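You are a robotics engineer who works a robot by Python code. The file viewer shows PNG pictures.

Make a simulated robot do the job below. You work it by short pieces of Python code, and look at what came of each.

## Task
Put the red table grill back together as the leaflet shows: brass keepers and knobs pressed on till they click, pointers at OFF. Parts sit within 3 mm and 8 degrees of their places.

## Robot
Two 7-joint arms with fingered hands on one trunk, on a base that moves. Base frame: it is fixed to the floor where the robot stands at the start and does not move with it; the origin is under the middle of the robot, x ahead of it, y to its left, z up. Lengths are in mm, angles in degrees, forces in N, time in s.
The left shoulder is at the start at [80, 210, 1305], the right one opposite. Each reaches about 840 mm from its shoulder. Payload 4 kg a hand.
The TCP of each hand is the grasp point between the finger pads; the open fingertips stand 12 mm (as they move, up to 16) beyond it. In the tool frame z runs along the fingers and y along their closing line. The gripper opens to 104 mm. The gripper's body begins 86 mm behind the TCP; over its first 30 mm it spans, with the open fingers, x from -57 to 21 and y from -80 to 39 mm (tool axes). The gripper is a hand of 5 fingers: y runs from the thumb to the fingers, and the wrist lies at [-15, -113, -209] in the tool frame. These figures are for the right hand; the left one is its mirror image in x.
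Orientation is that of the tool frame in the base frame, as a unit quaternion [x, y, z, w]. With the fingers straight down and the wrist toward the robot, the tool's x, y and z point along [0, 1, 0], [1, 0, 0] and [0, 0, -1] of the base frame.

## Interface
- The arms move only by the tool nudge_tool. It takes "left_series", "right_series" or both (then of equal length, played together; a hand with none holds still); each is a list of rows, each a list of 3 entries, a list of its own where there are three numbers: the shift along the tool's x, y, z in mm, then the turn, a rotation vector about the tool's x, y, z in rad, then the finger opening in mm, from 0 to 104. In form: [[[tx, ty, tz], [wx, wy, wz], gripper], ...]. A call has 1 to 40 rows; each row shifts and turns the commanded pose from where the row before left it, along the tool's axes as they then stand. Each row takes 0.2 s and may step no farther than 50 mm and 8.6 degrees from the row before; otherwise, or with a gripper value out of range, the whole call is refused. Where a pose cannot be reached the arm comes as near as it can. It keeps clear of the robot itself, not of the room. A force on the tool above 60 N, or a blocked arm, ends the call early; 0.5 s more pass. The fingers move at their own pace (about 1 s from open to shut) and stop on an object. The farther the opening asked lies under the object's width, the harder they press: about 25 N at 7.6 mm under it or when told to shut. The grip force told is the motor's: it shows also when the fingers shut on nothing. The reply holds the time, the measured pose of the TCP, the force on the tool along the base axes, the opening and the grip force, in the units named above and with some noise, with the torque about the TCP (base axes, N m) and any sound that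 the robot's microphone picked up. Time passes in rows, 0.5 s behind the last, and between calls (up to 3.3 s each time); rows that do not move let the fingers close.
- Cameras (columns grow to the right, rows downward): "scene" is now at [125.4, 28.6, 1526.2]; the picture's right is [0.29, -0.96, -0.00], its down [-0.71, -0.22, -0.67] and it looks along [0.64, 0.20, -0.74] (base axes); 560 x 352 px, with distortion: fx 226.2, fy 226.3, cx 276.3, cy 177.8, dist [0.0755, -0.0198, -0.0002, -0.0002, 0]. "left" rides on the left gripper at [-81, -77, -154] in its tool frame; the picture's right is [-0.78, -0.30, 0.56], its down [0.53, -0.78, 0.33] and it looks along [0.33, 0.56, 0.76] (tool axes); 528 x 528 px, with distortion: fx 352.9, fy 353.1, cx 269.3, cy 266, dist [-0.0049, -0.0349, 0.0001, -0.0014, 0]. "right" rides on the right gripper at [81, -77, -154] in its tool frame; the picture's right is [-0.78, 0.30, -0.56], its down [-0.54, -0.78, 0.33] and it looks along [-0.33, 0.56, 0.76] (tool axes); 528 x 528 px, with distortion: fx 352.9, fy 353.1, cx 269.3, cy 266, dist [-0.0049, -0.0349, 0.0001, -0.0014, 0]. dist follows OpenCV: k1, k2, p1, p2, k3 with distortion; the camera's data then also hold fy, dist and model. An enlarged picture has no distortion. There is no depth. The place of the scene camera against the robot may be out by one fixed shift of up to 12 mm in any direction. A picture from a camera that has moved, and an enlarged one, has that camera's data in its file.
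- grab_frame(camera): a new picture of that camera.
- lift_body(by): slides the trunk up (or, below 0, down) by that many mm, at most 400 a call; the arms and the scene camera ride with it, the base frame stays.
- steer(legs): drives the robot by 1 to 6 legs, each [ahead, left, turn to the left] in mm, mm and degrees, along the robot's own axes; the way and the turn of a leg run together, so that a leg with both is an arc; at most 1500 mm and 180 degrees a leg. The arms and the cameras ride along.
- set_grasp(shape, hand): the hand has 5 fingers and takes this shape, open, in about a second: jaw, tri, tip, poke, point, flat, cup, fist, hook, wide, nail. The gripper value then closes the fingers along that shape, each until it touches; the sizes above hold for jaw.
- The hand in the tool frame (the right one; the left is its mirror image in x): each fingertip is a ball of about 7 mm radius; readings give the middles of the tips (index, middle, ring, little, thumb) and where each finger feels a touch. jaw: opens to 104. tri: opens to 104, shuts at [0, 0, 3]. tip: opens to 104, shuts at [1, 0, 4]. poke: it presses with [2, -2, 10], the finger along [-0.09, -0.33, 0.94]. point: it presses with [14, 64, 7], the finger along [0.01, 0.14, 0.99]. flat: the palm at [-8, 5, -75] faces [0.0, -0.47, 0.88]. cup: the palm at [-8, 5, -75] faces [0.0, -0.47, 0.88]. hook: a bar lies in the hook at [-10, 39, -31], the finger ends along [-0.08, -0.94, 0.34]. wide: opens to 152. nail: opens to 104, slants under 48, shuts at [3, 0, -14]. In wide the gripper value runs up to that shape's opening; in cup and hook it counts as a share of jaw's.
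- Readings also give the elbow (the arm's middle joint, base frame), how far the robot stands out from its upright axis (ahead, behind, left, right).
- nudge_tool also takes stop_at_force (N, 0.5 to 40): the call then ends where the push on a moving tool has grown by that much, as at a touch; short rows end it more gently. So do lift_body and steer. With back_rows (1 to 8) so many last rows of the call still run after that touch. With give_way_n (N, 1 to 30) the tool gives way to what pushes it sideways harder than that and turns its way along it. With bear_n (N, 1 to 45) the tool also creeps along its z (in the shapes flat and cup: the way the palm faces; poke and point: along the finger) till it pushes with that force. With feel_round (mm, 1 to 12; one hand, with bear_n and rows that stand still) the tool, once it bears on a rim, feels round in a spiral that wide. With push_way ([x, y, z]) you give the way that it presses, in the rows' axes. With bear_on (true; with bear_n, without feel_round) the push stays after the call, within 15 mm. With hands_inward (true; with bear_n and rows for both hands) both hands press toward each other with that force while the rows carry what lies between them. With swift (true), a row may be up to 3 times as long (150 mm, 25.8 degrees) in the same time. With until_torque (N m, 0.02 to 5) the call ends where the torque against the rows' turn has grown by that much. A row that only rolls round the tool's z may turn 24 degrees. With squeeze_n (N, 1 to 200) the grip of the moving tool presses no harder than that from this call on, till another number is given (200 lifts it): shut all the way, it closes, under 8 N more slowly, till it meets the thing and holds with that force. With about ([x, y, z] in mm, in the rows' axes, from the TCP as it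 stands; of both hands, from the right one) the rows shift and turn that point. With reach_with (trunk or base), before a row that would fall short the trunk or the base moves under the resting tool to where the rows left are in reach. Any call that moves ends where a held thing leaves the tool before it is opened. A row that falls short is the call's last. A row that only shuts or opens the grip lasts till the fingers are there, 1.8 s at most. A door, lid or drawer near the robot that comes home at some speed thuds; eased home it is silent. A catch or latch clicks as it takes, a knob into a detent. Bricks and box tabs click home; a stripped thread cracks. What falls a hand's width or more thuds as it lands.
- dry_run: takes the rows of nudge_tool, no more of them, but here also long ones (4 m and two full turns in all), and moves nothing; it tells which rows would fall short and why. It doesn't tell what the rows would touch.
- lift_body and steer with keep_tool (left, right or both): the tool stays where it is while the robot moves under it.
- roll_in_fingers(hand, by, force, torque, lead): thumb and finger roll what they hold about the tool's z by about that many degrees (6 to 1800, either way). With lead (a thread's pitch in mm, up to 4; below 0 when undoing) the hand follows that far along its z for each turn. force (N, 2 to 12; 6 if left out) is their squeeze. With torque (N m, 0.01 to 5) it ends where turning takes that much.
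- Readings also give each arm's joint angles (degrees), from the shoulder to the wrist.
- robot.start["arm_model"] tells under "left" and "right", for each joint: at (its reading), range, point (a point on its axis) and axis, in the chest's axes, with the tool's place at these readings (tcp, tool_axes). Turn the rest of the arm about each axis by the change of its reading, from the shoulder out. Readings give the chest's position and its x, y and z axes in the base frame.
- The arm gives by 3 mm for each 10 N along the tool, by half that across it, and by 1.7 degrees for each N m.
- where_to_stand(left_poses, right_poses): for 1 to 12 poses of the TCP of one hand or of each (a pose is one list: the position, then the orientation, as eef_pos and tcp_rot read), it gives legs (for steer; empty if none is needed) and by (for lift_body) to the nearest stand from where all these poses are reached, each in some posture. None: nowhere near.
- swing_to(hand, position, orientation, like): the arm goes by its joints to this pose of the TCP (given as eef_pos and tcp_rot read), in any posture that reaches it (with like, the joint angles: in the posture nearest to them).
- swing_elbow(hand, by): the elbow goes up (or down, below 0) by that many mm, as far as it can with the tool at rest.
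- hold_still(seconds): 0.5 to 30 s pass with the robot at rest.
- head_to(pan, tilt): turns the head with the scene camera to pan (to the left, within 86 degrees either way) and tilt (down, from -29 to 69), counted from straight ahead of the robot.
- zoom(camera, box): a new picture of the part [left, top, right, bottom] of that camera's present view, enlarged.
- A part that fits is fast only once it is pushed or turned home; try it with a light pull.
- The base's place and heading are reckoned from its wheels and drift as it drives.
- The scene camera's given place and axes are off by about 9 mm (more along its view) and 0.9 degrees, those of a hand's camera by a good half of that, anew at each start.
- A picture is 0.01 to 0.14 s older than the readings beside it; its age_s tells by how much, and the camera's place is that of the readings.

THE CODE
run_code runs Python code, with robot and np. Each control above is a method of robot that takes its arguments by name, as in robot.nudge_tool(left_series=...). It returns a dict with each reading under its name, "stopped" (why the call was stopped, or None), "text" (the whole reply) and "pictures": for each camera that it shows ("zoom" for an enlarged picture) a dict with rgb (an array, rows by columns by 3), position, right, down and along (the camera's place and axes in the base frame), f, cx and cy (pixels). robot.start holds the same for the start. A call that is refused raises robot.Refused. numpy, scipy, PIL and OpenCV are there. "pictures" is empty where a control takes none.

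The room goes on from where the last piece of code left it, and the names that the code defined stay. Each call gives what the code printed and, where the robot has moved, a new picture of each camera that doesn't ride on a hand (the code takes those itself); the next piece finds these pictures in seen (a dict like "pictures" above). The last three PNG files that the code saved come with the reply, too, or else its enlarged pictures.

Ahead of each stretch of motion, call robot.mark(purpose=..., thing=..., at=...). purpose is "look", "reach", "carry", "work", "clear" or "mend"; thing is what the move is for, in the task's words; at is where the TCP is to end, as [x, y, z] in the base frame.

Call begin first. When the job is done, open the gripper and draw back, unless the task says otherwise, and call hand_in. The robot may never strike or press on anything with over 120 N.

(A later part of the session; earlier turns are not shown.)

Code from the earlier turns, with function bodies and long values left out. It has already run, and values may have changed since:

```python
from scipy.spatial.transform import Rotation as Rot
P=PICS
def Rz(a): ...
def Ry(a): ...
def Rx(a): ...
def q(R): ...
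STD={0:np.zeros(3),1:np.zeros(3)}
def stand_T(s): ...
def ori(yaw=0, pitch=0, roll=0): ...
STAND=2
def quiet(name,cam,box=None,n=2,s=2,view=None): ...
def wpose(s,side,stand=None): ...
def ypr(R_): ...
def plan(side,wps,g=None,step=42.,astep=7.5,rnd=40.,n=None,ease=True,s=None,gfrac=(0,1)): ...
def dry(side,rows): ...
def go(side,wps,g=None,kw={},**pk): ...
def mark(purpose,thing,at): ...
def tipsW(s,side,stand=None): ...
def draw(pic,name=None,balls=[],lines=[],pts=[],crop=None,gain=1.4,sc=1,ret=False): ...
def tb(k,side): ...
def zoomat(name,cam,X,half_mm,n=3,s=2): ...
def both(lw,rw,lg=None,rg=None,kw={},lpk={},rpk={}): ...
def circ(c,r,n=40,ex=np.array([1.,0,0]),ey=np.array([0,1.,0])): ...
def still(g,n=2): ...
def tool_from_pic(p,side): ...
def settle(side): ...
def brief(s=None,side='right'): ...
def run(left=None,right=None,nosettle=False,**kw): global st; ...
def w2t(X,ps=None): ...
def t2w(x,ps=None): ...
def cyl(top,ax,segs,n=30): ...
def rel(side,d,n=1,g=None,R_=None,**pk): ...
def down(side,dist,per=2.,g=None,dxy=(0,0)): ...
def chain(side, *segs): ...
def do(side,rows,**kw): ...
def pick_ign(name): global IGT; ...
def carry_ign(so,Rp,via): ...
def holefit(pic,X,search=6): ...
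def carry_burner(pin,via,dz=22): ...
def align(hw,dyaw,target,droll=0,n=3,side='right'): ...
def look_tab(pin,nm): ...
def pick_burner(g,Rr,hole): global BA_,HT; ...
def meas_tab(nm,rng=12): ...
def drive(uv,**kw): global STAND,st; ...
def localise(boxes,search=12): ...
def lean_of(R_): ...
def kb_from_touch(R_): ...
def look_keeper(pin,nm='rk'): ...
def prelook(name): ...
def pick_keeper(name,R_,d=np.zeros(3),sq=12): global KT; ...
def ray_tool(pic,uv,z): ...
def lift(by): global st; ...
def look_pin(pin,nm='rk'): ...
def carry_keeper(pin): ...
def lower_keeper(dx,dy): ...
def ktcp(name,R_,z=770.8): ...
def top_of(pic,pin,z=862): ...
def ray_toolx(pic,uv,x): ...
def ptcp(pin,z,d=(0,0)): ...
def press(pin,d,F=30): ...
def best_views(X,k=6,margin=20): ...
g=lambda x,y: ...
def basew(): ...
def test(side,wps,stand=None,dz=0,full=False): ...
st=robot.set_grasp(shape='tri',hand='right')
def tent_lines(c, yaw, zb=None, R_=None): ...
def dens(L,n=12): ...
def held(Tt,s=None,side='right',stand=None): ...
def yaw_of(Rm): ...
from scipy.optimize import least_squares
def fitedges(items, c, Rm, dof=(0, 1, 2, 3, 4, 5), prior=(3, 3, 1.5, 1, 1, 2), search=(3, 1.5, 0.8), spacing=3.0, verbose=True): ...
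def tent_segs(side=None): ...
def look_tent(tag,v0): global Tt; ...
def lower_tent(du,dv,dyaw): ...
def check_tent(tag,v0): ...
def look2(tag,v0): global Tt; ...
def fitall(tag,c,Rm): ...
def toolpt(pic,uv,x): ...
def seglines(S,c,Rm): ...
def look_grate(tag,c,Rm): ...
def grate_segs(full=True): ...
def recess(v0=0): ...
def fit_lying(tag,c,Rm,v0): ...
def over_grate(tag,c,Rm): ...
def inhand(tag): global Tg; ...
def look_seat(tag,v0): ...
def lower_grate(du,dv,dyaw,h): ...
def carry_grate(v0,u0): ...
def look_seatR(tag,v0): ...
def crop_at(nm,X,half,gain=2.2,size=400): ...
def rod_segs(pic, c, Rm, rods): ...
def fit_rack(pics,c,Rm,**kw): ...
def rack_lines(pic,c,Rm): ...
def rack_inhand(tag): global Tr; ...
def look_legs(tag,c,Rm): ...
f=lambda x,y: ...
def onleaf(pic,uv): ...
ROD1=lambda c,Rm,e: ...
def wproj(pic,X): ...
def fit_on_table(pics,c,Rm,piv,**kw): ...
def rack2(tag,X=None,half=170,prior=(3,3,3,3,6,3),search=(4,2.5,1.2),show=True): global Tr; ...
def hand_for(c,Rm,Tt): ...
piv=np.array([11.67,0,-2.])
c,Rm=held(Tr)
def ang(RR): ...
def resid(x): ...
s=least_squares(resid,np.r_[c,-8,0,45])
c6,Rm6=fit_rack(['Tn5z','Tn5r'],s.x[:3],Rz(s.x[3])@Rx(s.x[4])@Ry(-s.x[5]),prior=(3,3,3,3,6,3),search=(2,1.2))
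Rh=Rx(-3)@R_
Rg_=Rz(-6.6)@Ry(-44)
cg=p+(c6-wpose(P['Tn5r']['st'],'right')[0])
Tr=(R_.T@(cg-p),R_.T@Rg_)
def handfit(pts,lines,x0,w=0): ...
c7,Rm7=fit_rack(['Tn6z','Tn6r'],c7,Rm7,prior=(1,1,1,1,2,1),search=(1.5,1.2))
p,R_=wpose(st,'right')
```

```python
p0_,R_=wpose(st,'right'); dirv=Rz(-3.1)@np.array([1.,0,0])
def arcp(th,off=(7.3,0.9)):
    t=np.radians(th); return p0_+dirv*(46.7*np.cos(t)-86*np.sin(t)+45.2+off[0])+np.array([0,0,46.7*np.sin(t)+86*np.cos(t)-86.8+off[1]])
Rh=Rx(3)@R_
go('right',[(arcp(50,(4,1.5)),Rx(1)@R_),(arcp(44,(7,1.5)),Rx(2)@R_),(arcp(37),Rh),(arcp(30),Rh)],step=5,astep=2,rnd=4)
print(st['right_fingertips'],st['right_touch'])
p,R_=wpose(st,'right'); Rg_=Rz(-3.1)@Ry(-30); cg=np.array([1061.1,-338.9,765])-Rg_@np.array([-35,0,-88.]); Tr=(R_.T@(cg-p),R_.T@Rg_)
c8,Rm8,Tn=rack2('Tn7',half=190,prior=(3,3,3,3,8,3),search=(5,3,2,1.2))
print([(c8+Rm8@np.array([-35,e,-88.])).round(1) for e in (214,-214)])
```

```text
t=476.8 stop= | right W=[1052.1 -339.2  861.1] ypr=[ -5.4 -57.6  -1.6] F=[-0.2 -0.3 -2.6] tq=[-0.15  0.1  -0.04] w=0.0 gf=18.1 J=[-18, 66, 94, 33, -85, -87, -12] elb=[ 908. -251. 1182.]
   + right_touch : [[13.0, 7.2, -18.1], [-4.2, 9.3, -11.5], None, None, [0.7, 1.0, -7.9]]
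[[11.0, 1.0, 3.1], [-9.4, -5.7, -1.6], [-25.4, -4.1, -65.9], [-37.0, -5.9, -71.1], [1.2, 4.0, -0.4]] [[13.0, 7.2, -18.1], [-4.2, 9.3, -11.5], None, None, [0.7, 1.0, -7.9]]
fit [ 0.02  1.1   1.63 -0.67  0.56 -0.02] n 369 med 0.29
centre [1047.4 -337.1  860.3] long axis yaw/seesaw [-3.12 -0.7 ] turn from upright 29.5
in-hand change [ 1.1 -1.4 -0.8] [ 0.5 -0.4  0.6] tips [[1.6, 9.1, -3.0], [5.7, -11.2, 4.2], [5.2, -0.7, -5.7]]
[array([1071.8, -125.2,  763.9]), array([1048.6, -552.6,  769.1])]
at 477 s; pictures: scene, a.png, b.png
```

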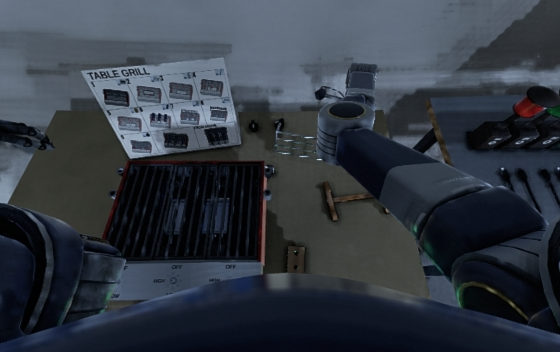

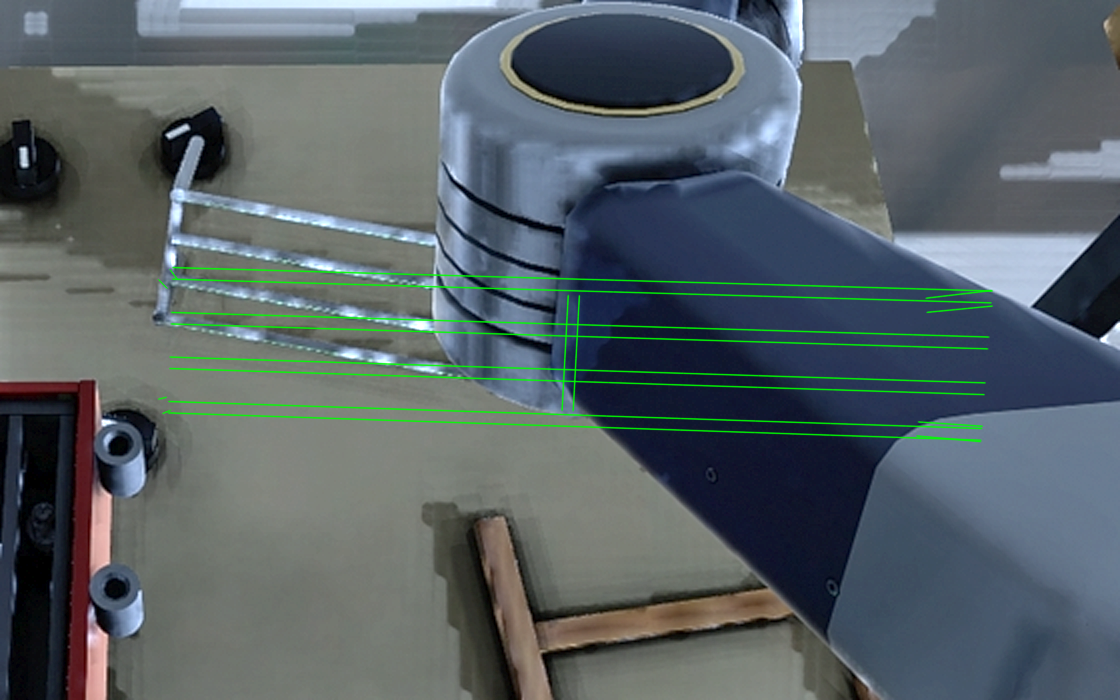

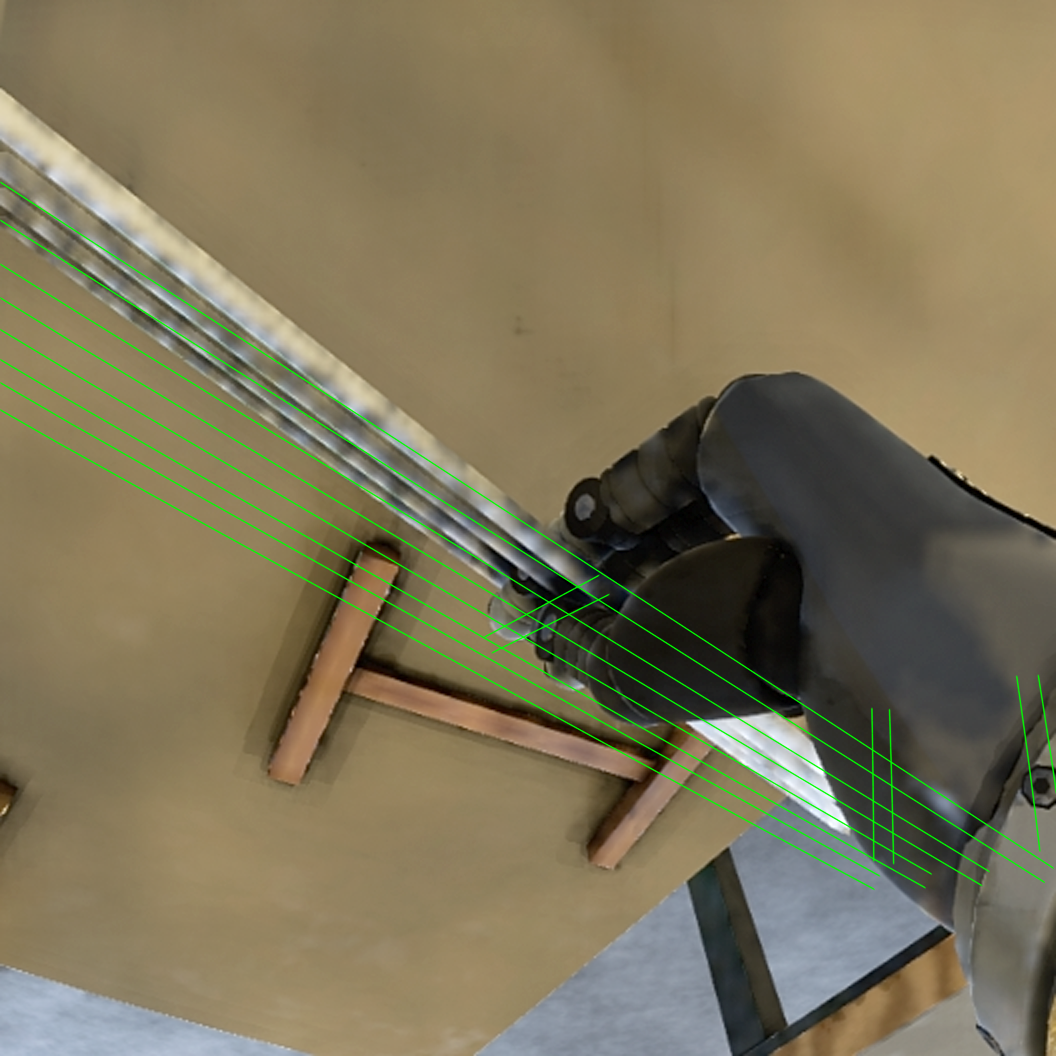

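```python
c8,Rm8=handfit([('Tn7z',(35,214,-2),(177,196)),('Tn7z',(-35,214,-2),(159,320)),('Tn7z',(35,214,-89),(196,142))],[('Tn7z',35,(432,240)),('Tn7z',-35,(455,372)),('Tn7r',35,(0,112)),('Tn7r',35,(450,482)),('Tn7r',-35,(0,212)),('Tn7r',-35,(450,545))],np.r_[1064,-339,850,-10,0,50])
c8,Rm8=fit_rack(['Tn7z','Tn7r'],c8,Rm8,prior=(1,1,1,1,2,1),search=(1.5,1.2))
print(c8,ang(Rm8),[(c8+Rm8@np.array([-35,e,-88.])).round(1) for e in (214,-214)])
print(((tipsW(st,'right')-c8)@Rm8)[[0,1,4]].round(1).tolist())
p,R_=wpose(st,'right')
for nm,X in [('rod1',(35,0,-2)),('rod2',(11.67,0,-2)),('rod3',(-11.67,0,-2)),('cross',(0,0,-7))]: print(nm,(R_.T@(c8+Rm8@np.array(X,float)-p)).round(1))
draw('Tn7z','a',lines=rack_lines('Tn7z',c8,Rm8),gain=2.0); draw('Tn7r','b',lines=rack_lines('Tn7r',c8,Rm8),gain=1.2)
```

```text
[1059.4 -337.2  861.   -10.7    3.1   55.7] [-0.7 -0.7  0.  -1.8  0.8  2.3 -0.2  0.1 -2.1  1.3  1.5 -0.  -0.5  0.2  1.1]
fit [ 0.25  0.16  0.07  0.22  0.64 -0.04] n 941 med 0.26
[1059.65 -337.02  861.12] [-10.8   3.1  55. ] [array([1151.5, -132.6,  793.9]), array([1071.6, -552.4,  770.3])]
[[-8.4, 6.9, 6.7], [1.0, -12.6, 9.9], [-5.2, -2.3, 2.1]]
rod1 [ -1.8  -7.8 -39. ]
rod2 [  1.1   1.2 -17.7]
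rod3 [ 4.  10.3  3.7]
cross [ 2.3 10.4 -8.9]
at 477 s; pictures: a.png, b.png
```

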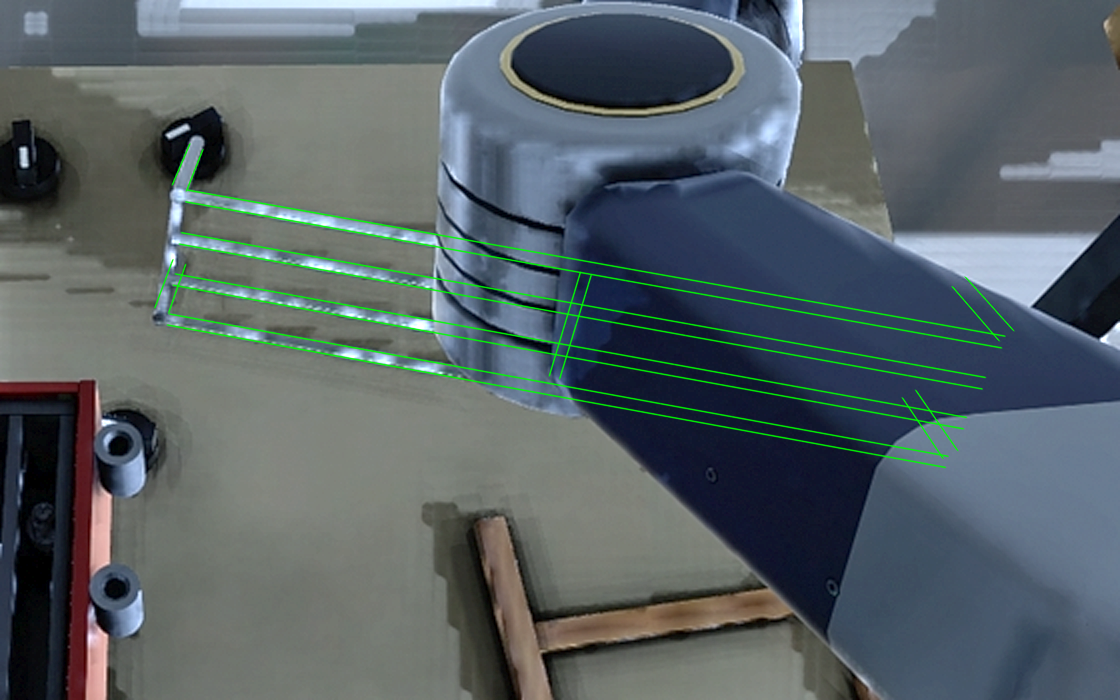

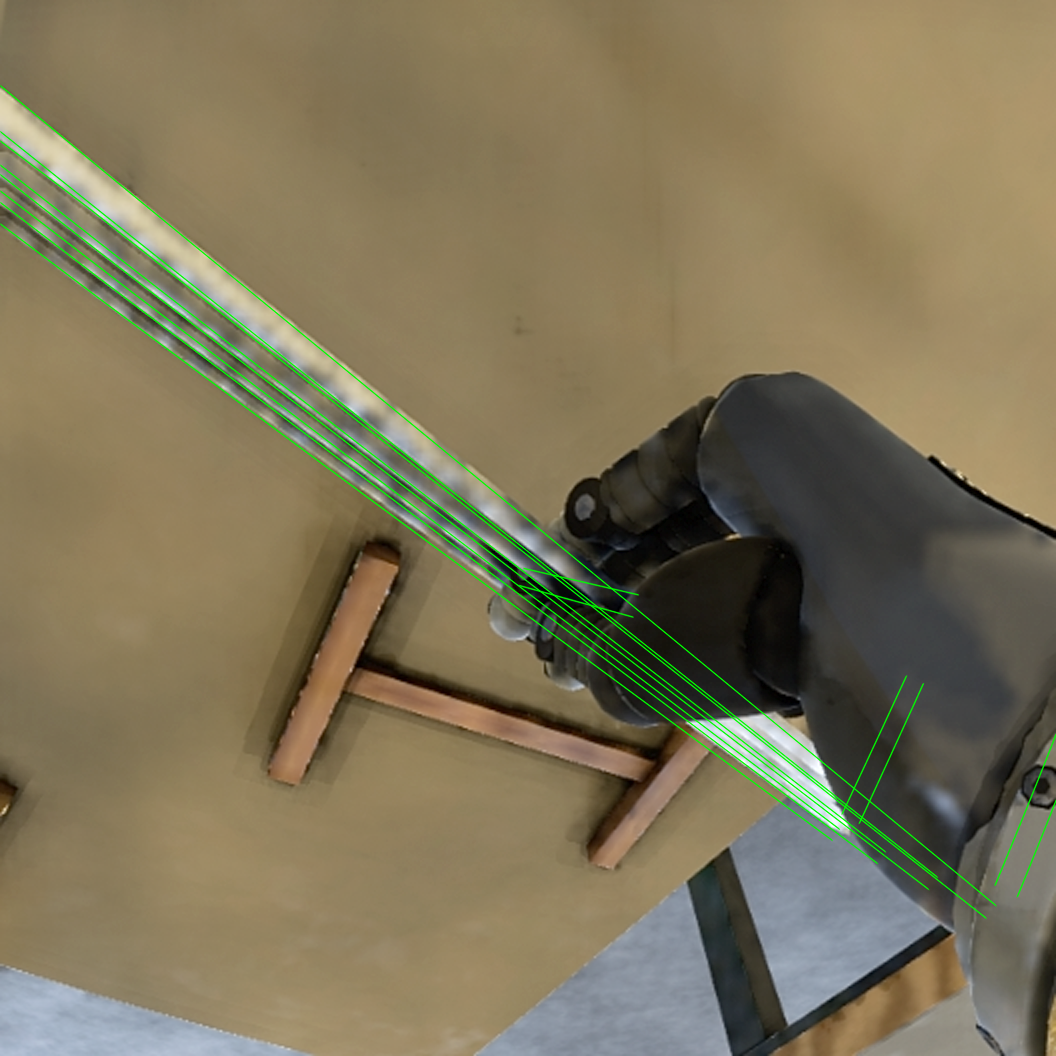

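```python
p,R_=wpose(st,'right'); Tr=(R_.T@(c8-p),R_.T@Rm8)
for th in (15,8,0):
    for u in (790,840,900,950):
        Rd=Rz(0)@Ry(-th); cd=np.array([u-35,-335,765.])-Rd@np.array([-35,0,-88.]); ph,Rh=hand_for(cd,Rd,Tr)
        Rm_=Rz(-4)@Ry(-35); pm,Rhm=hand_for([(1060+u)/2,-343,885],Rm_,Tr)
        rows=plan('right',[(pm,Rhm),(ph+[0,0,15],Rh),(ph,Rh)],step=30,astep=6)
        print(th,u,ph.round(),np.round(ypr(Rh)),dry('right',rows)[:140])
```

```text
15 790 [ 761. -339.  864.] [178. -82. 171.] every row is in reach
15 840 [ 811. -339.  864.] [178. -82. 171.] every row is in reach
15 900 [ 871. -339.  864.] [178. -82. 171.] every row is in reach
15 950 [ 921. -339.  864.] [178. -82. 171.] right hand would fall short: row 8, 9 (row 8: joint 4, 6 at its end (1 is at the shoulder); short by 6.0 mm and 2.0 degrees; the last pose i
8 790 [ 773. -339.  862.] [179. -75. 171.] every row is in reach
8 840 [ 823. -339.  862.] [179. -75. 171.] every row is in reach
8 900 [ 883. -339.  862.] [179. -75. 171.] right hand would fall short: row 10, 11 (row 10: joint 6 at its end (1 is at the shoulder); short by 6.0 mm and 2.0 degrees; the last pose i
8 950 [ 933. -339.  862.] [179. -75. 171.] right hand would fall short: row 6, 7, 8, 9, 10, 11 (row 6: joint 4 at its end (1 is at the shoulder); short by 5.0 mm and 3.0 degrees; no c
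0 790 [ 786. -339.  859.] [179. -67. 172.] every row is in reach
0 840 [ 836. -339.  859.] [179. -67. 172.] right hand would fall short: row 11 (row 11: joint 6 at its end (1 is at the shoulder); short by 4.0 mm and 1.0 degrees; the last pose is in
0 900 [ 896. -339.  859.] [179. -67. 172.] right hand would fall short: row 8, 9, 10, 11, 12 (row 8: joint 4, 6 at its end (1 is at the shoulder); short by 8.0 mm and 4.0 degrees; no 
0 950 [ 946. -339.  859.] [179. -67. 172.] right hand would fall short: row 6, 7, 8, 9, 10, 11, 12 (row 6: joint 4 at its end (1 is at the shoulder); short by 8.0 mm and 6.0 degrees;
at 477 s; pictures: scene
```

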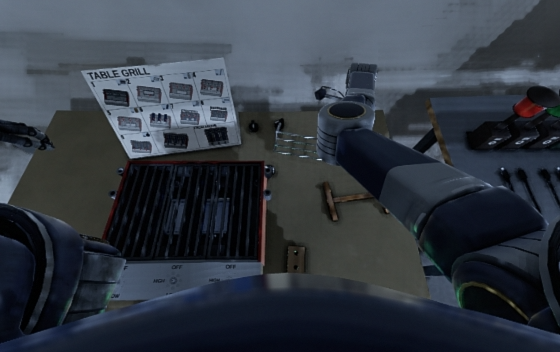

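```python
Rd=Rz(0)@Ry(-9); cd=np.array([790,-337,765.])-Rd@np.array([-35,0,-88.]); ph,Rh=hand_for(cd,Rd,Tr)
w1=hand_for([1040,-347,890],Rz(-8)@Ry(-50),Tr); w2=hand_for([900,-348,895],Rz(-3)@Ry(-25),Tr); w3=hand_for([825,-342,890],Rz(-1)@Ry(-13),Tr)
mark('mend','warming rack',ph)
go('right',[w1,w2,w3,(ph+[0,0,20],Rh)],step=20,astep=4,rnd=20)
print(st['right_fingertips'],st['right_touch'])
c9,Rm9,Tn=rack2('Tn8',half=190,prior=(3,3,3,3,8,3),search=(5,3,2,1.2))
print([(c9+Rm9@np.array([-35,e,-88.])).round(1) for e in (214,-214)])
```

```text
t=480.4 stop= | right W=[ 804.7 -341.5  882. ] ypr=[177.9 -76.  170. ] F=[-0.2  0.3 -4.2] tq=[-0.04  0.11 -0.01] w=0.0 gf=17.8 J=[-36, 53, 115, 50, -106, -109, -30] elb=[ 841. -196. 1131.]
   + right_touch : [[7.2, 8.7, -19.3], [-7.6, 9.1, -14.9], None, None, [1.1, -3.5, -31.9]]
[[8.3, 0.1, 3.1], [-9.8, -6.2, -1.1], [-25.4, -4.1, -65.9], [-37.0, -5.9, -71.1], [-0.7, 5.8, -1.1]] [[7.2, 8.7, -19.3], [-7.6, 9.1, -14.9], None, None, [1.1, -3.5, -31.9]]
fit [-0.61  1.42  0.97 -0.14 -3.51 -0.14] n 701 med 0.28
centre [ 808.7 -336.5  877.8] long axis yaw/seesaw [-0.11  0.17] turn from upright 12.3
in-hand change [ 1.5 -0.8  0.6] [-3.5  0.1  0.6] tips [[-6.9, 2.8, 6.8], [1.8, -14.6, 9.4], [-4.6, -5.5, -0.8]]
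[array([ 793.6, -122.2,  785. ]), array([ 792.8, -550.2,  783.7])]
at 480 s; pictures: scene, a.png, b.png
```

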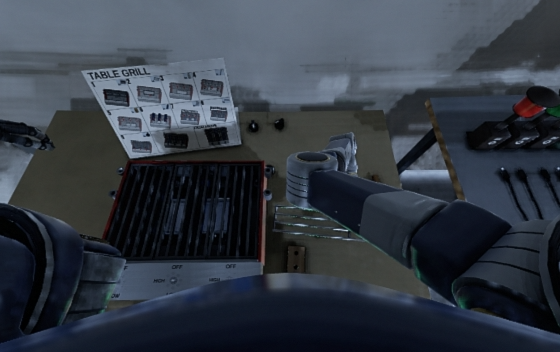

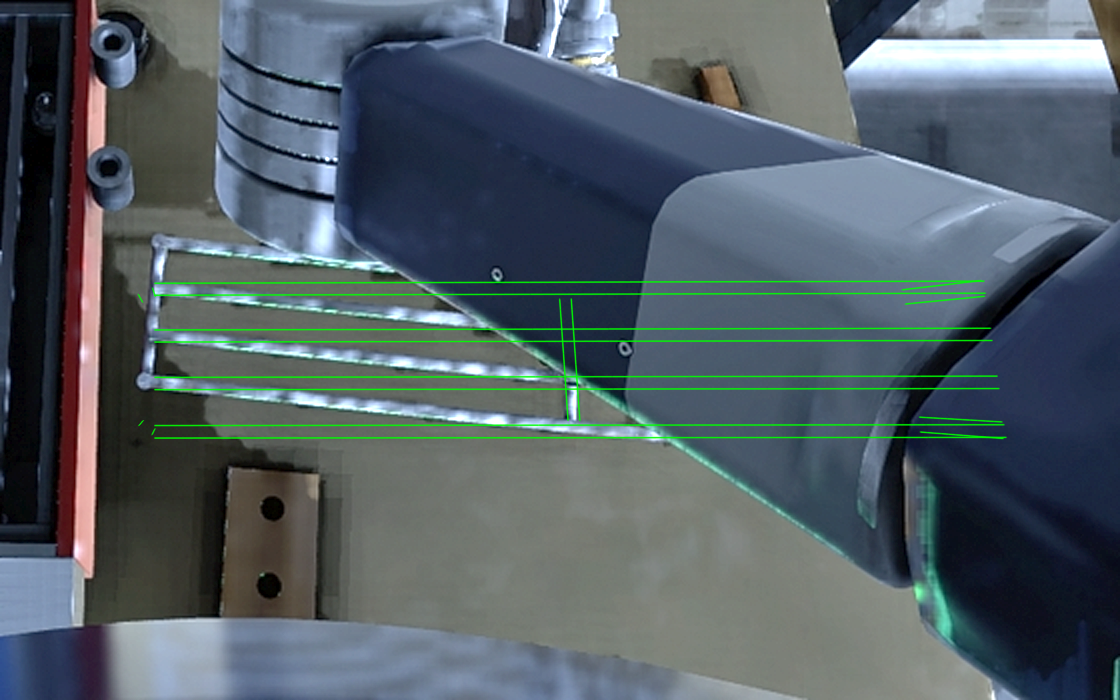

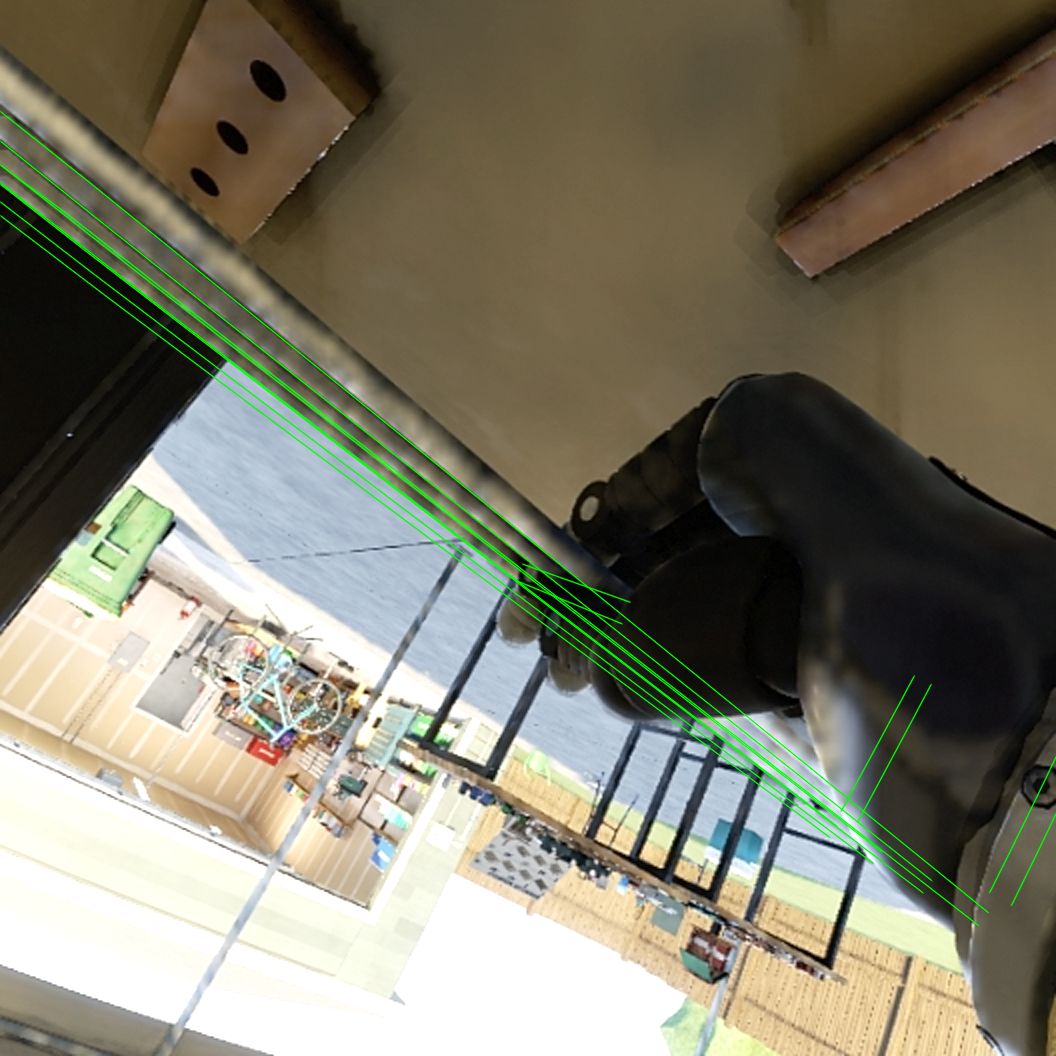

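```python
c9,Rm9=handfit([('Tn8z',(35,214,-2),(160,243)),('Tn8z',(-35,214,-2),(146,381)),('Tn8z',(-30,0,-7),(573,412))],[('Tn8z',35,(380,266)),('Tn8z',-35,(650,433)),('Tn8r',35,(0,75)),('Tn8r',35,(450,463)),('Tn8r',-35,(0,170)),('Tn8r',-35,(450,522))],np.r_[809,-337,877,-5,0,12])
c9,Rm9=fit_rack(['Tn8z','Tn8r'],c9,Rm9,prior=(1,1,1,1,2,1),search=(1.5,1.2))
print(c9,ang(Rm9),[(c9+Rm9@np.array([-35,e,-88.])).round(1) for e in (214,-214)])
print(((tipsW(st,'right')-c9)@Rm9)[[0,1,4]].round(1).tolist())
draw('Tn8z','a',lines=rack_lines('Tn8z',c9,Rm9),gain=2.0); draw('Tn8r','b',lines=rack_lines('Tn8r',c9,Rm9),gain=1.2)
```

```text
[ 812.6 -340.2  875.1   -5.5    1.4   12.3] [-0.1 -0.4  0.6  0.6 -0.6  1.   1.3  1.  -0.4  0.6  0.5 -0.9  0.4 -0.3 -0.2]
fit [-1.26 -0.22 -0.89  0.04 -0.55 -0.35] n 989 med 0.27
[ 811.33 -340.39  874.26] [-5.8  1.5 12.8] [array([ 818.8, -123.6,  786.5]), array([ 775.3, -549.2,  775. ])]
[[-9.2, 5.8, 10.9], [1.3, -10.6, 13.4], [-6.1, -2.3, 3.3]]
at 480 s; pictures: a.png, b.png
```

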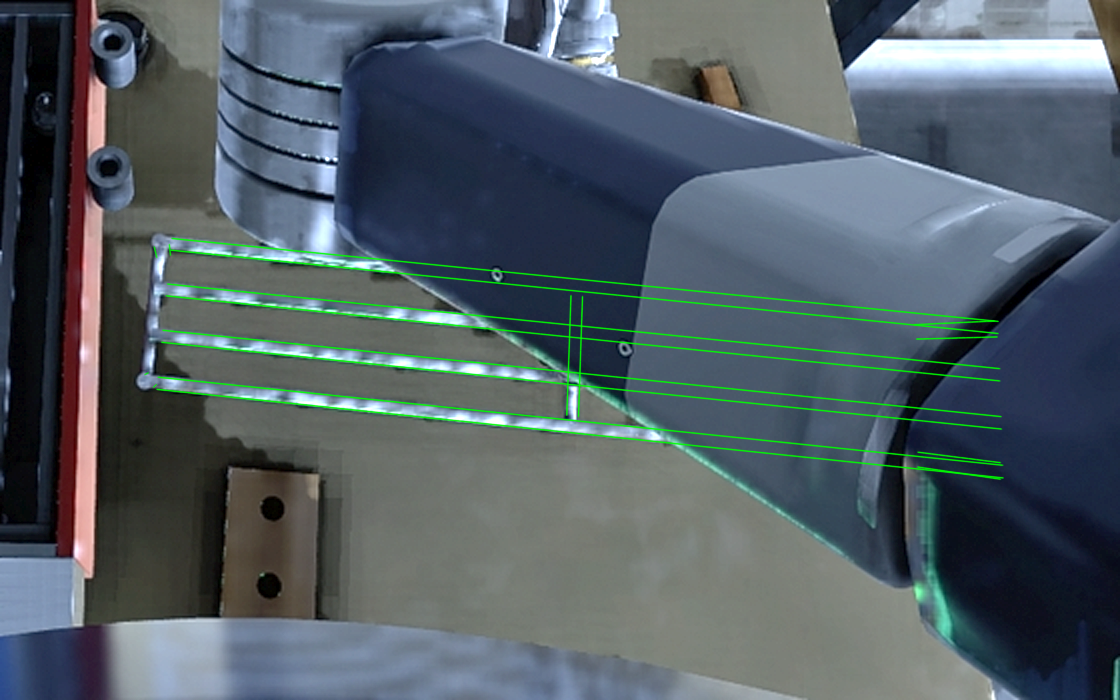

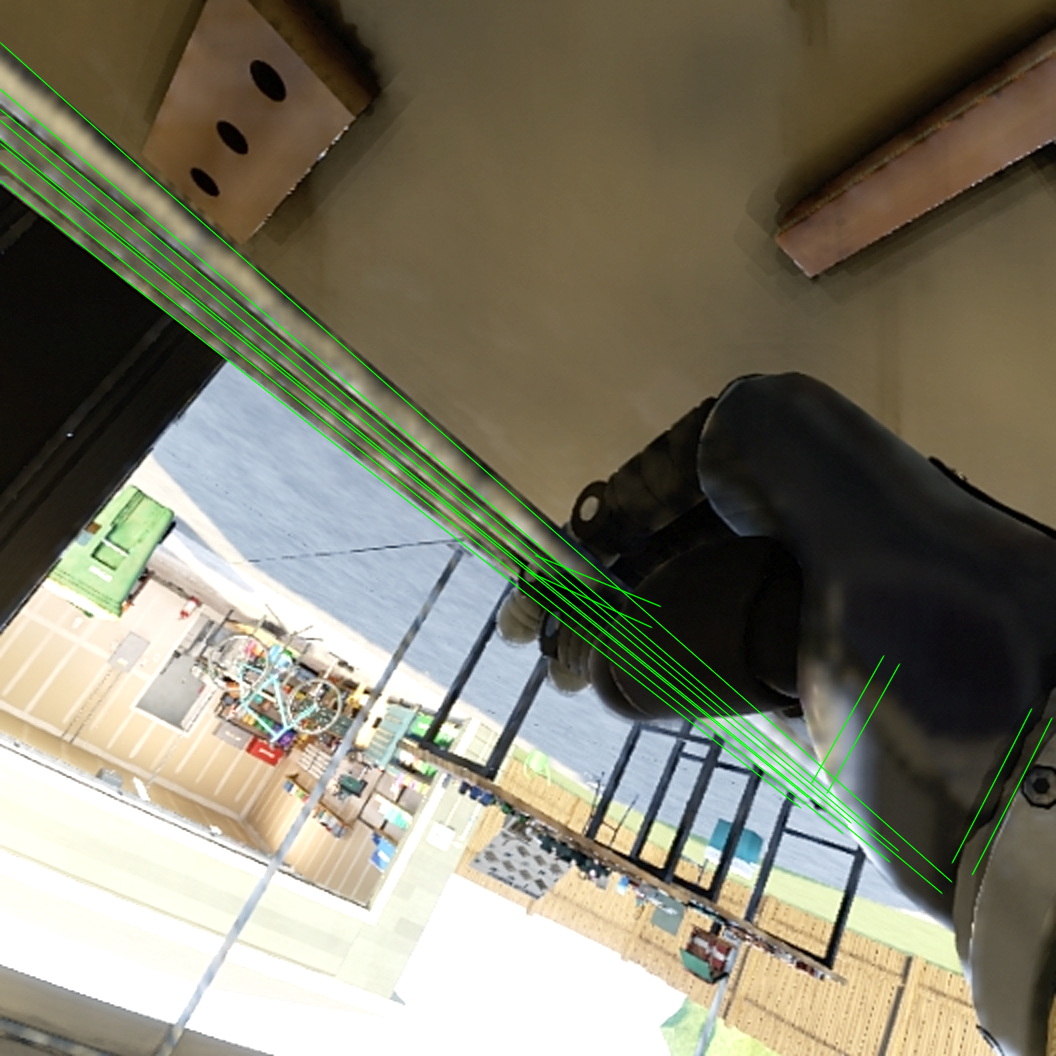

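```python
p,R_=wpose(st,'right'); Tr=(R_.T@(c9-p),R_.T@Rm9)
Rd=Rz(-3.5)@Ry(-9); cd=np.array([777,-333,764.5])-Rd@np.array([-35,0,-88.]); ph,Rh=hand_for(cd,Rd,Tr); print(ph)
go('right',[(ph+[0,0,9],Rh),(ph,Rh)],step=6,astep=2,rnd=4)
run(right=still(4,2)+still(9,1)+still(14,1)+still(20,1)+still(28,1)+still(40,1))
print(st['right_fingertips'],st['right_touch'])
quiet('Tn9r','right',None,n=3); zoomat('Tn9z','scene',np.array([812,-335,850.]),190,n=4)
cA,RmA=np.array([812,-335,852.5]),Rz(-3.5)
draw('Tn9z','a',lines=rack_lines('Tn9z',cA,RmA),gain=2.0); draw('Tn9r','b',lines=rack_lines('Tn9r',cA,RmA),gain=1.2)
```

```text
[ 791.7  -335.49  865.09]
t=481.9 stop= | right W=[ 795.3 -334.3  867.4] ypr=[-174.8  -72.1  175. ] F=[ 1.7 -0.4  2.2] tq=[-0.03 -0.04 -0.02] w=0.0 gf=18.0 J=[-36, 50, 115, 42, -106, -110, -26] elb=[ 831. -205. 1117.]
   + right_touch : [[7.2, 8.3, -19.3], [-4.5, 10.4, -14.0], None, None, [1.7, -3.1, -28.4]]
t=486.3 stop= | right W=[ 793.9 -335.3  867.9] ypr=[-175.5  -72.2  174.3] F=[0.7 0.7 0.9] tq=[0.03 0.   0.  ] w=41.4 gf=0.0 J=[-36, 50, 115, 43, -106, -110, -26] elb=[ 834. -203. 1114.]
   + right_touch : [[3.1, 25.2, 6.0], None, None, None, None]
[[7.8, 26.9, 3.3], [-9.5, 28.4, 4.6], [-24.5, -7.4, -54.8], [-36.4, -7.8, -62.2], [-0.1, -27.5, 3.1]] [[3.1, 25.2, 6.0], None, None, None, None]
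at 486 s; pictures: scene, a.png, b.png
```

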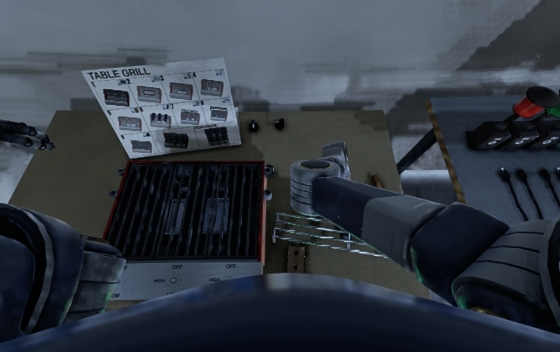

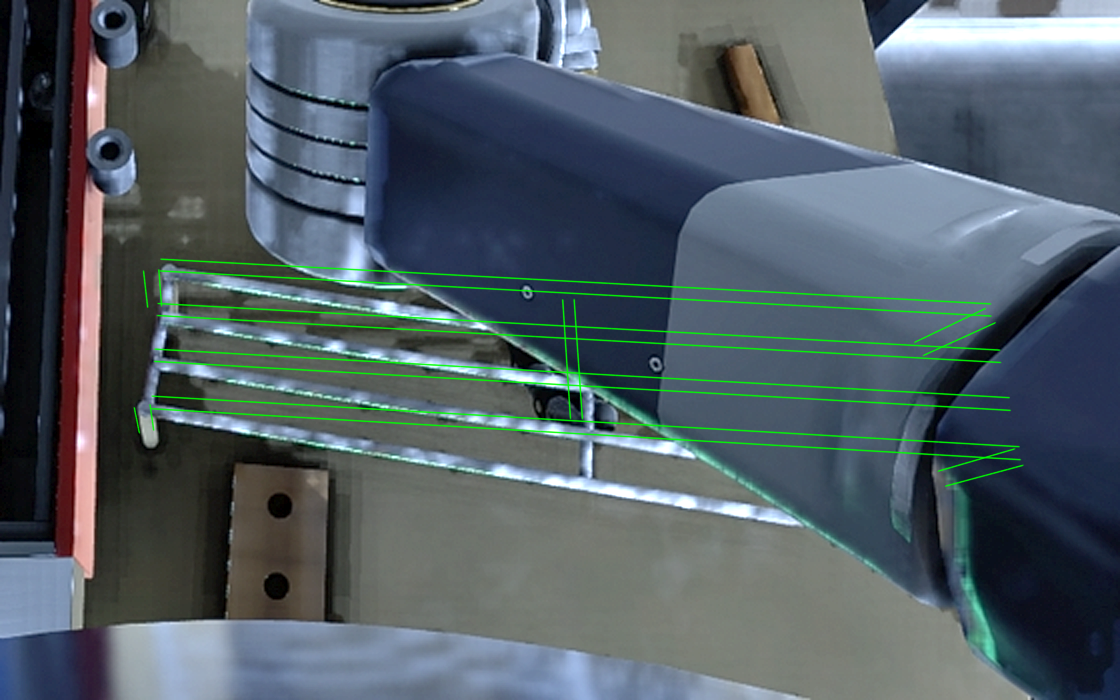

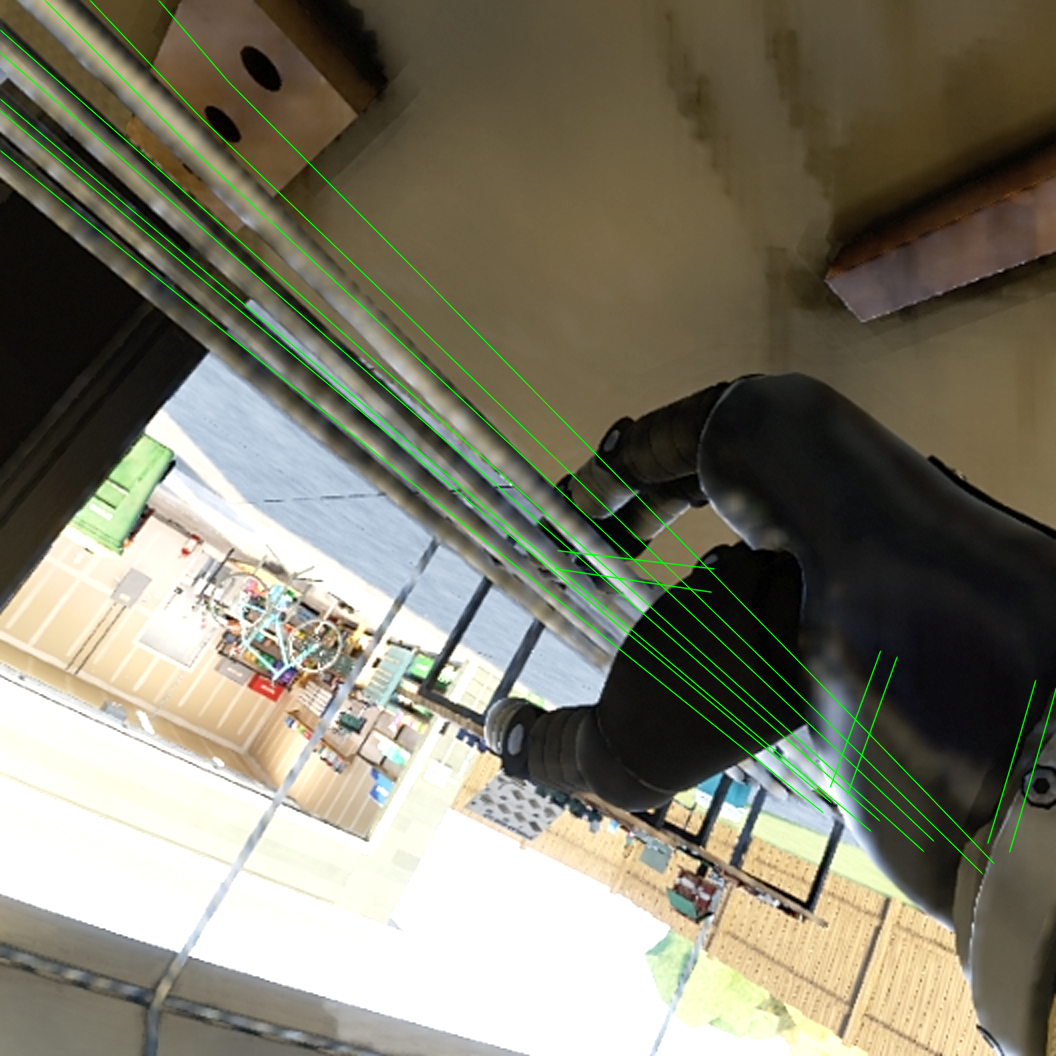

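```python
cA,RmA=handfit([('Tn9z',(35,214,-2),(169,272)),('Tn9z',(-35,214,-2),(148,411)),('Tn9z',(-35,214,-89),(150,441)),('Tn9z',(-30,0,-7),(587,473))],[('Tn9z',35,(480,325)),('Tn9z',-35,(790,518)),('Tn9r',35,(48,0)),('Tn9r',35,(500,442)),('Tn9r',-35,(0,172)),('Tn9r',-35,(560,630))],np.r_[785,-342,852,-10,0,0])
cA,RmA=fit_rack(['Tn9z','Tn9r'],cA,RmA,prior=(1,1,1,1,2,1),search=(1.5,1.2))
print(cA,ang(RmA),[(cA+RmA@np.array([x,e,-88.])).round(1) for e in (214,-214) for x in (-35,35)])
print(((tipsW(st,'right')-cA)@RmA).round(1).tolist())
draw('Tn9z','a',lines=rack_lines('Tn9z',cA,RmA),gain=2.0); draw('Tn9r','b',lines=rack_lines('Tn9r',cA,RmA),gain=1.2)
```

```text
[ 785.4 -339.4  853.4   -9.4    0.6   -1.3] [ 1.3  0.8 -0.7 -1.9 -0.2  1.6 -0.5  0.6  1.6  1.   0.2 -2.1  0.7  1.8  0.   0.3  0.1]
fit [-0.74  0.81  0.52 -0.76 -1.05 -0.2 ] n 1289 med 0.15
[ 784.62 -338.58  853.88] [-9.6 -0.  -0.2] [array([ 785.4, -121.7,  765.9]), array([ 854.4, -133.4,  765.7]), array([ 714.2, -543.8,  766.1]), array([ 783.3, -555.4,  765.8])]
[[-5.0, 9.0, -10.3], [-0.8, -7.8, -11.9], [68.0, 0.1, 3.9], [78.7, -8.7, 1.7], [13.9, 5.7, 41.2]]
at 486 s; pictures: a.png, b.png
```

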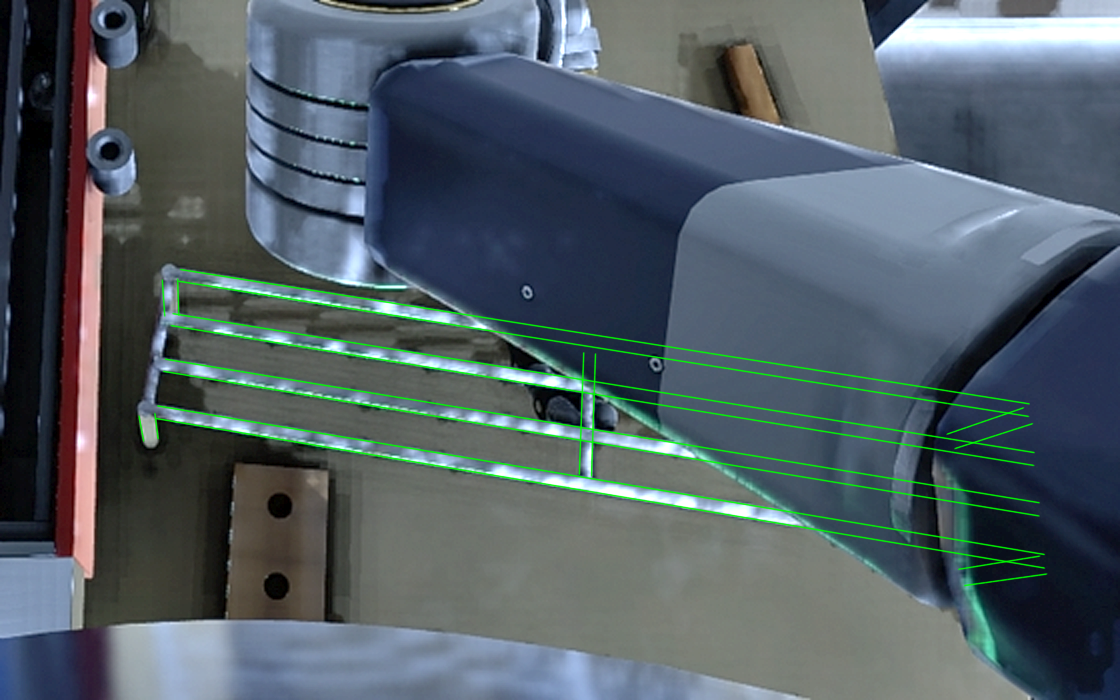

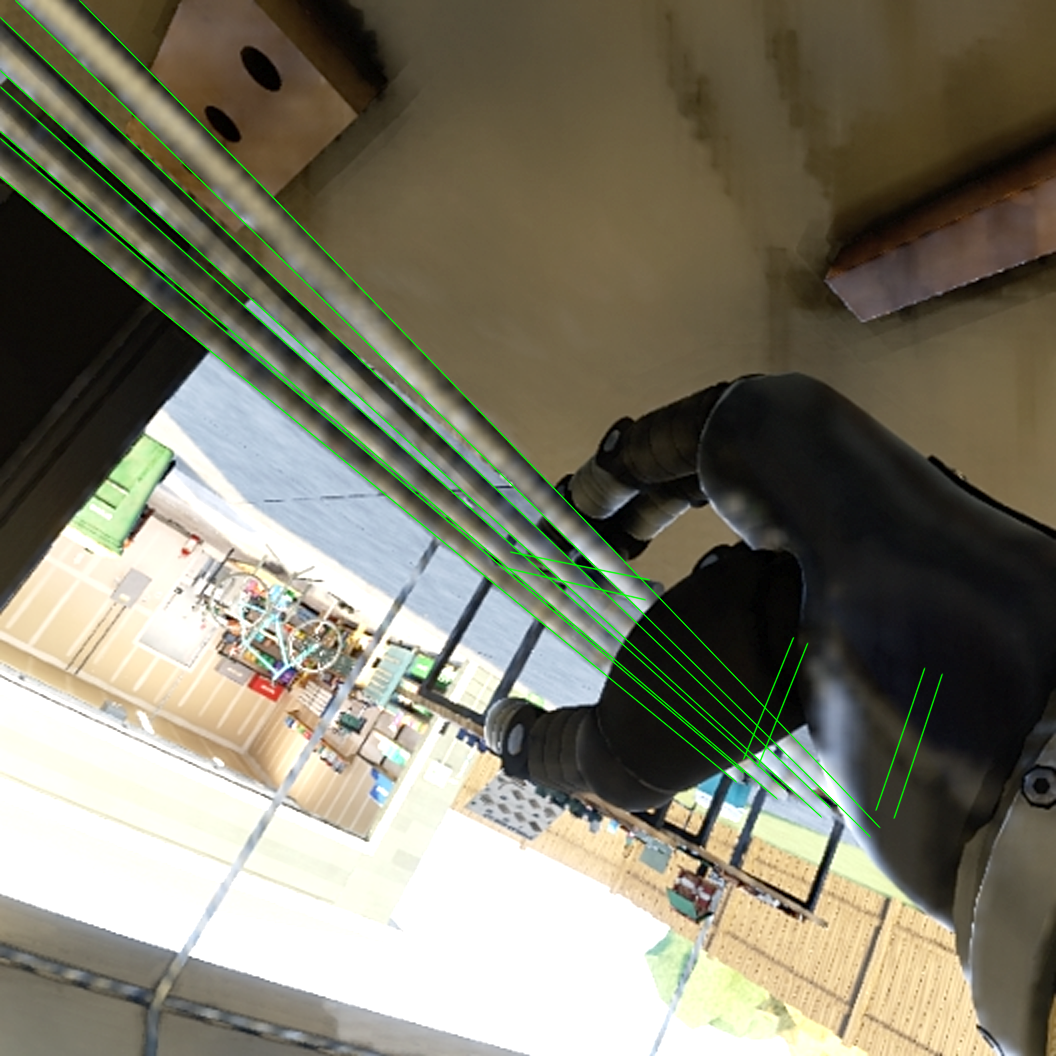

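```python
Rk=Rz(-9.6); cA=np.array([784.6,-338.6,853.6]); W_=lambda x,y,z: cA+Rk@np.array([x,y,z],float)
p,R_=wpose(st,'right'); print((p-cA)@Rk)
rows=chain('right',([(W_(14,3,13),R_)],dict(g=76,n=2)),([(W_(48,2,20),ori(-8,-86,0)),(W_(36,0,40),ori(-9.6,-45,0)),(W_(4,0,28),ori(-9.6,-4,0))],dict(g=96,step=25,astep=6.5,rnd=10,gfrac=(0,0.2))))
print(len(rows),dry('right',rows))
mark('reach','warming rack',W_(0,0,-14))
do('right',rows); print(st['right_fingertips'])
quiet('To0r','right',None,n=3); zoomat('To0z','scene',cA,190,n=4)
draw('To0z','a',lines=rack_lines('To0z',cA,Rk),gain=2.0); draw('To0r','b',lines=rack_lines('To0r',cA,Rk),gain=1.2)
```

```text
[ 8.58  4.77 14.31]
21 right hand would fall short: row 19, 20 (row 19: joint 3 at its end (1 is at the shoulder); short by 5.0 mm and 6.0 degrees; another posture of the arm reaches the last pose; with reach_with the robot looks for a place from which the rows are in reach)
Traceback (most recent call last):
  File "code237", line 6, in <module>
    do('right',rows); print(st['right_fingertips'])
    ~~^^^^^^^^^^^^^^
  File "code50", line 14, in do
    if not t.startswith('every row'): raise RuntimeError(t)
                                      ^^^^^^^^^^^^^^^^^^^^^
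RuntimeError: right hand would fall short: row 19, 20 (row 19: joint 3 at its end (1 is at the shoulder); short by 5.0 mm and 6.0 degrees; another posture of the arm reaches the last pose; with reach_with the robot looks for a place from which the rows are in reach)
at 486 s; pictures: scene
```

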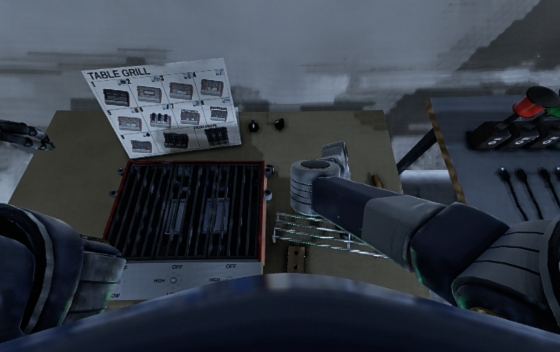

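```python
AM=robot.start['arm_model']
print({k:st[k] for k in st if k.startswith('chest')})
def chestT(s=None):
    s=s or st; Rs,ts=stand_T(STD[STAND]); ax=[k for k in s if k.startswith('chest') and 'ax' in k]
    Rc=np.array(s[ax[0]],float).T if len(ax)==1 else np.array([s[k] for k in ax],float).T
    return Rs@Rc,Rs@np.array(s['chest position'],float)+ts
def FK(J,side='right',shift=(0,0,0)):
    m=AM[side]; Rc,tc=chestT(); R_=np.eye(3); t=np.zeros(3); pts=[]
    for i in range(7):
        pt=np.array(m['point'][i]); pts.append(R_@pt+t); Ri=Rot.from_rotvec(np.array(m['axis'][i])*np.radians(J[i]-m['at'][i])).as_matrix()
        t=R_@(pt-Ri@pt)+t; R_=R_@Ri
    tcp=R_@np.array(m['tcp'])+t; Rt=R_@np.array(m['tool_axes']).T
    return Rc@tcp+tc+shift,Rc@Rt,np.array(pts)@Rc.T+tc+shift
pf,Rf,pts=FK(st['right_joint angles']); print(pf,wpose(st,'right')[0],pts.round())
def IK(p,Rm,J0,side='right',elb=None,shift=(0,0,0),w=0.02):
    rg=np.array(AM[side]['range'])
    def f(J):
        a,b_,pts=FK(J,side,shift); r=np.r_[a-p,300*Rot.from_matrix(b_@Rm.T).as_rotvec(),w*(J-np.array(J0))]
        return r if elb is None else np.r_[r,0.02*(pts[3]-elb)]
    s=least_squares(f,np.clip(J0,rg[:,0]+1,rg[:,1]-1),bounds=(rg[:,0],rg[:,1])); return s.x,np.linalg.norm(s.fun[:6])
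for J0 in ([0,-30,10,120,0,-50,0],[30,-20,-20,120,20,-50,0],[50,0,-40,120,30,-60,0]):
    for X in (W_(0,0,-14),W_(0,0,90)):
        J,e=IK(X,ori(-9.6,0,0),J0); print(J.round(),round(e,1),FK(J)[2][3].round())
```

```text
{'chest position': [592.3, 29.7, 1303.9], 'chest axes': [[0.9549, 0.297, -0.0021], [-0.297, 0.9549, -0.0019], [0.0014, 0.0024, 1.0]]}
[856.95 -90.15 868.75] [ 793.85 -335.33  867.91] [[ 726. -152. 1374.]
 [ 726. -152. 1304.]
 [ 768.  -98. 1246.]
 [ 855.   44. 1117.]
 [ 926.   17. 1054.]
 [1073.    1.  913.]
 [1014.  -28.  890.]]
[ 20. -54.  46. 108.  72. -45. -59.] 0.0 [ 477. -123. 1139.]
[ 23. -57.  60. 125.  74. -62. -50.] 0.0 [ 474. -107. 1147.]
[ 30. -46.  47. 108.  67. -55. -65.] 0.0 [ 512.  -85. 1105.]
[ 28. -49.  62. 125.  70. -70. -53.] 0.0 [ 502.  -88. 1115.]
[ 70. -24.  36. 108.  51. -82. -81.] 0.0 [ 654.  -34. 1037.]
[  90.  -13.   29.  125.   46. -109.  -75.] 0.0 [ 713.  -70. 1015.]
at 486 s; pictures: none, as the robot has not moved
```

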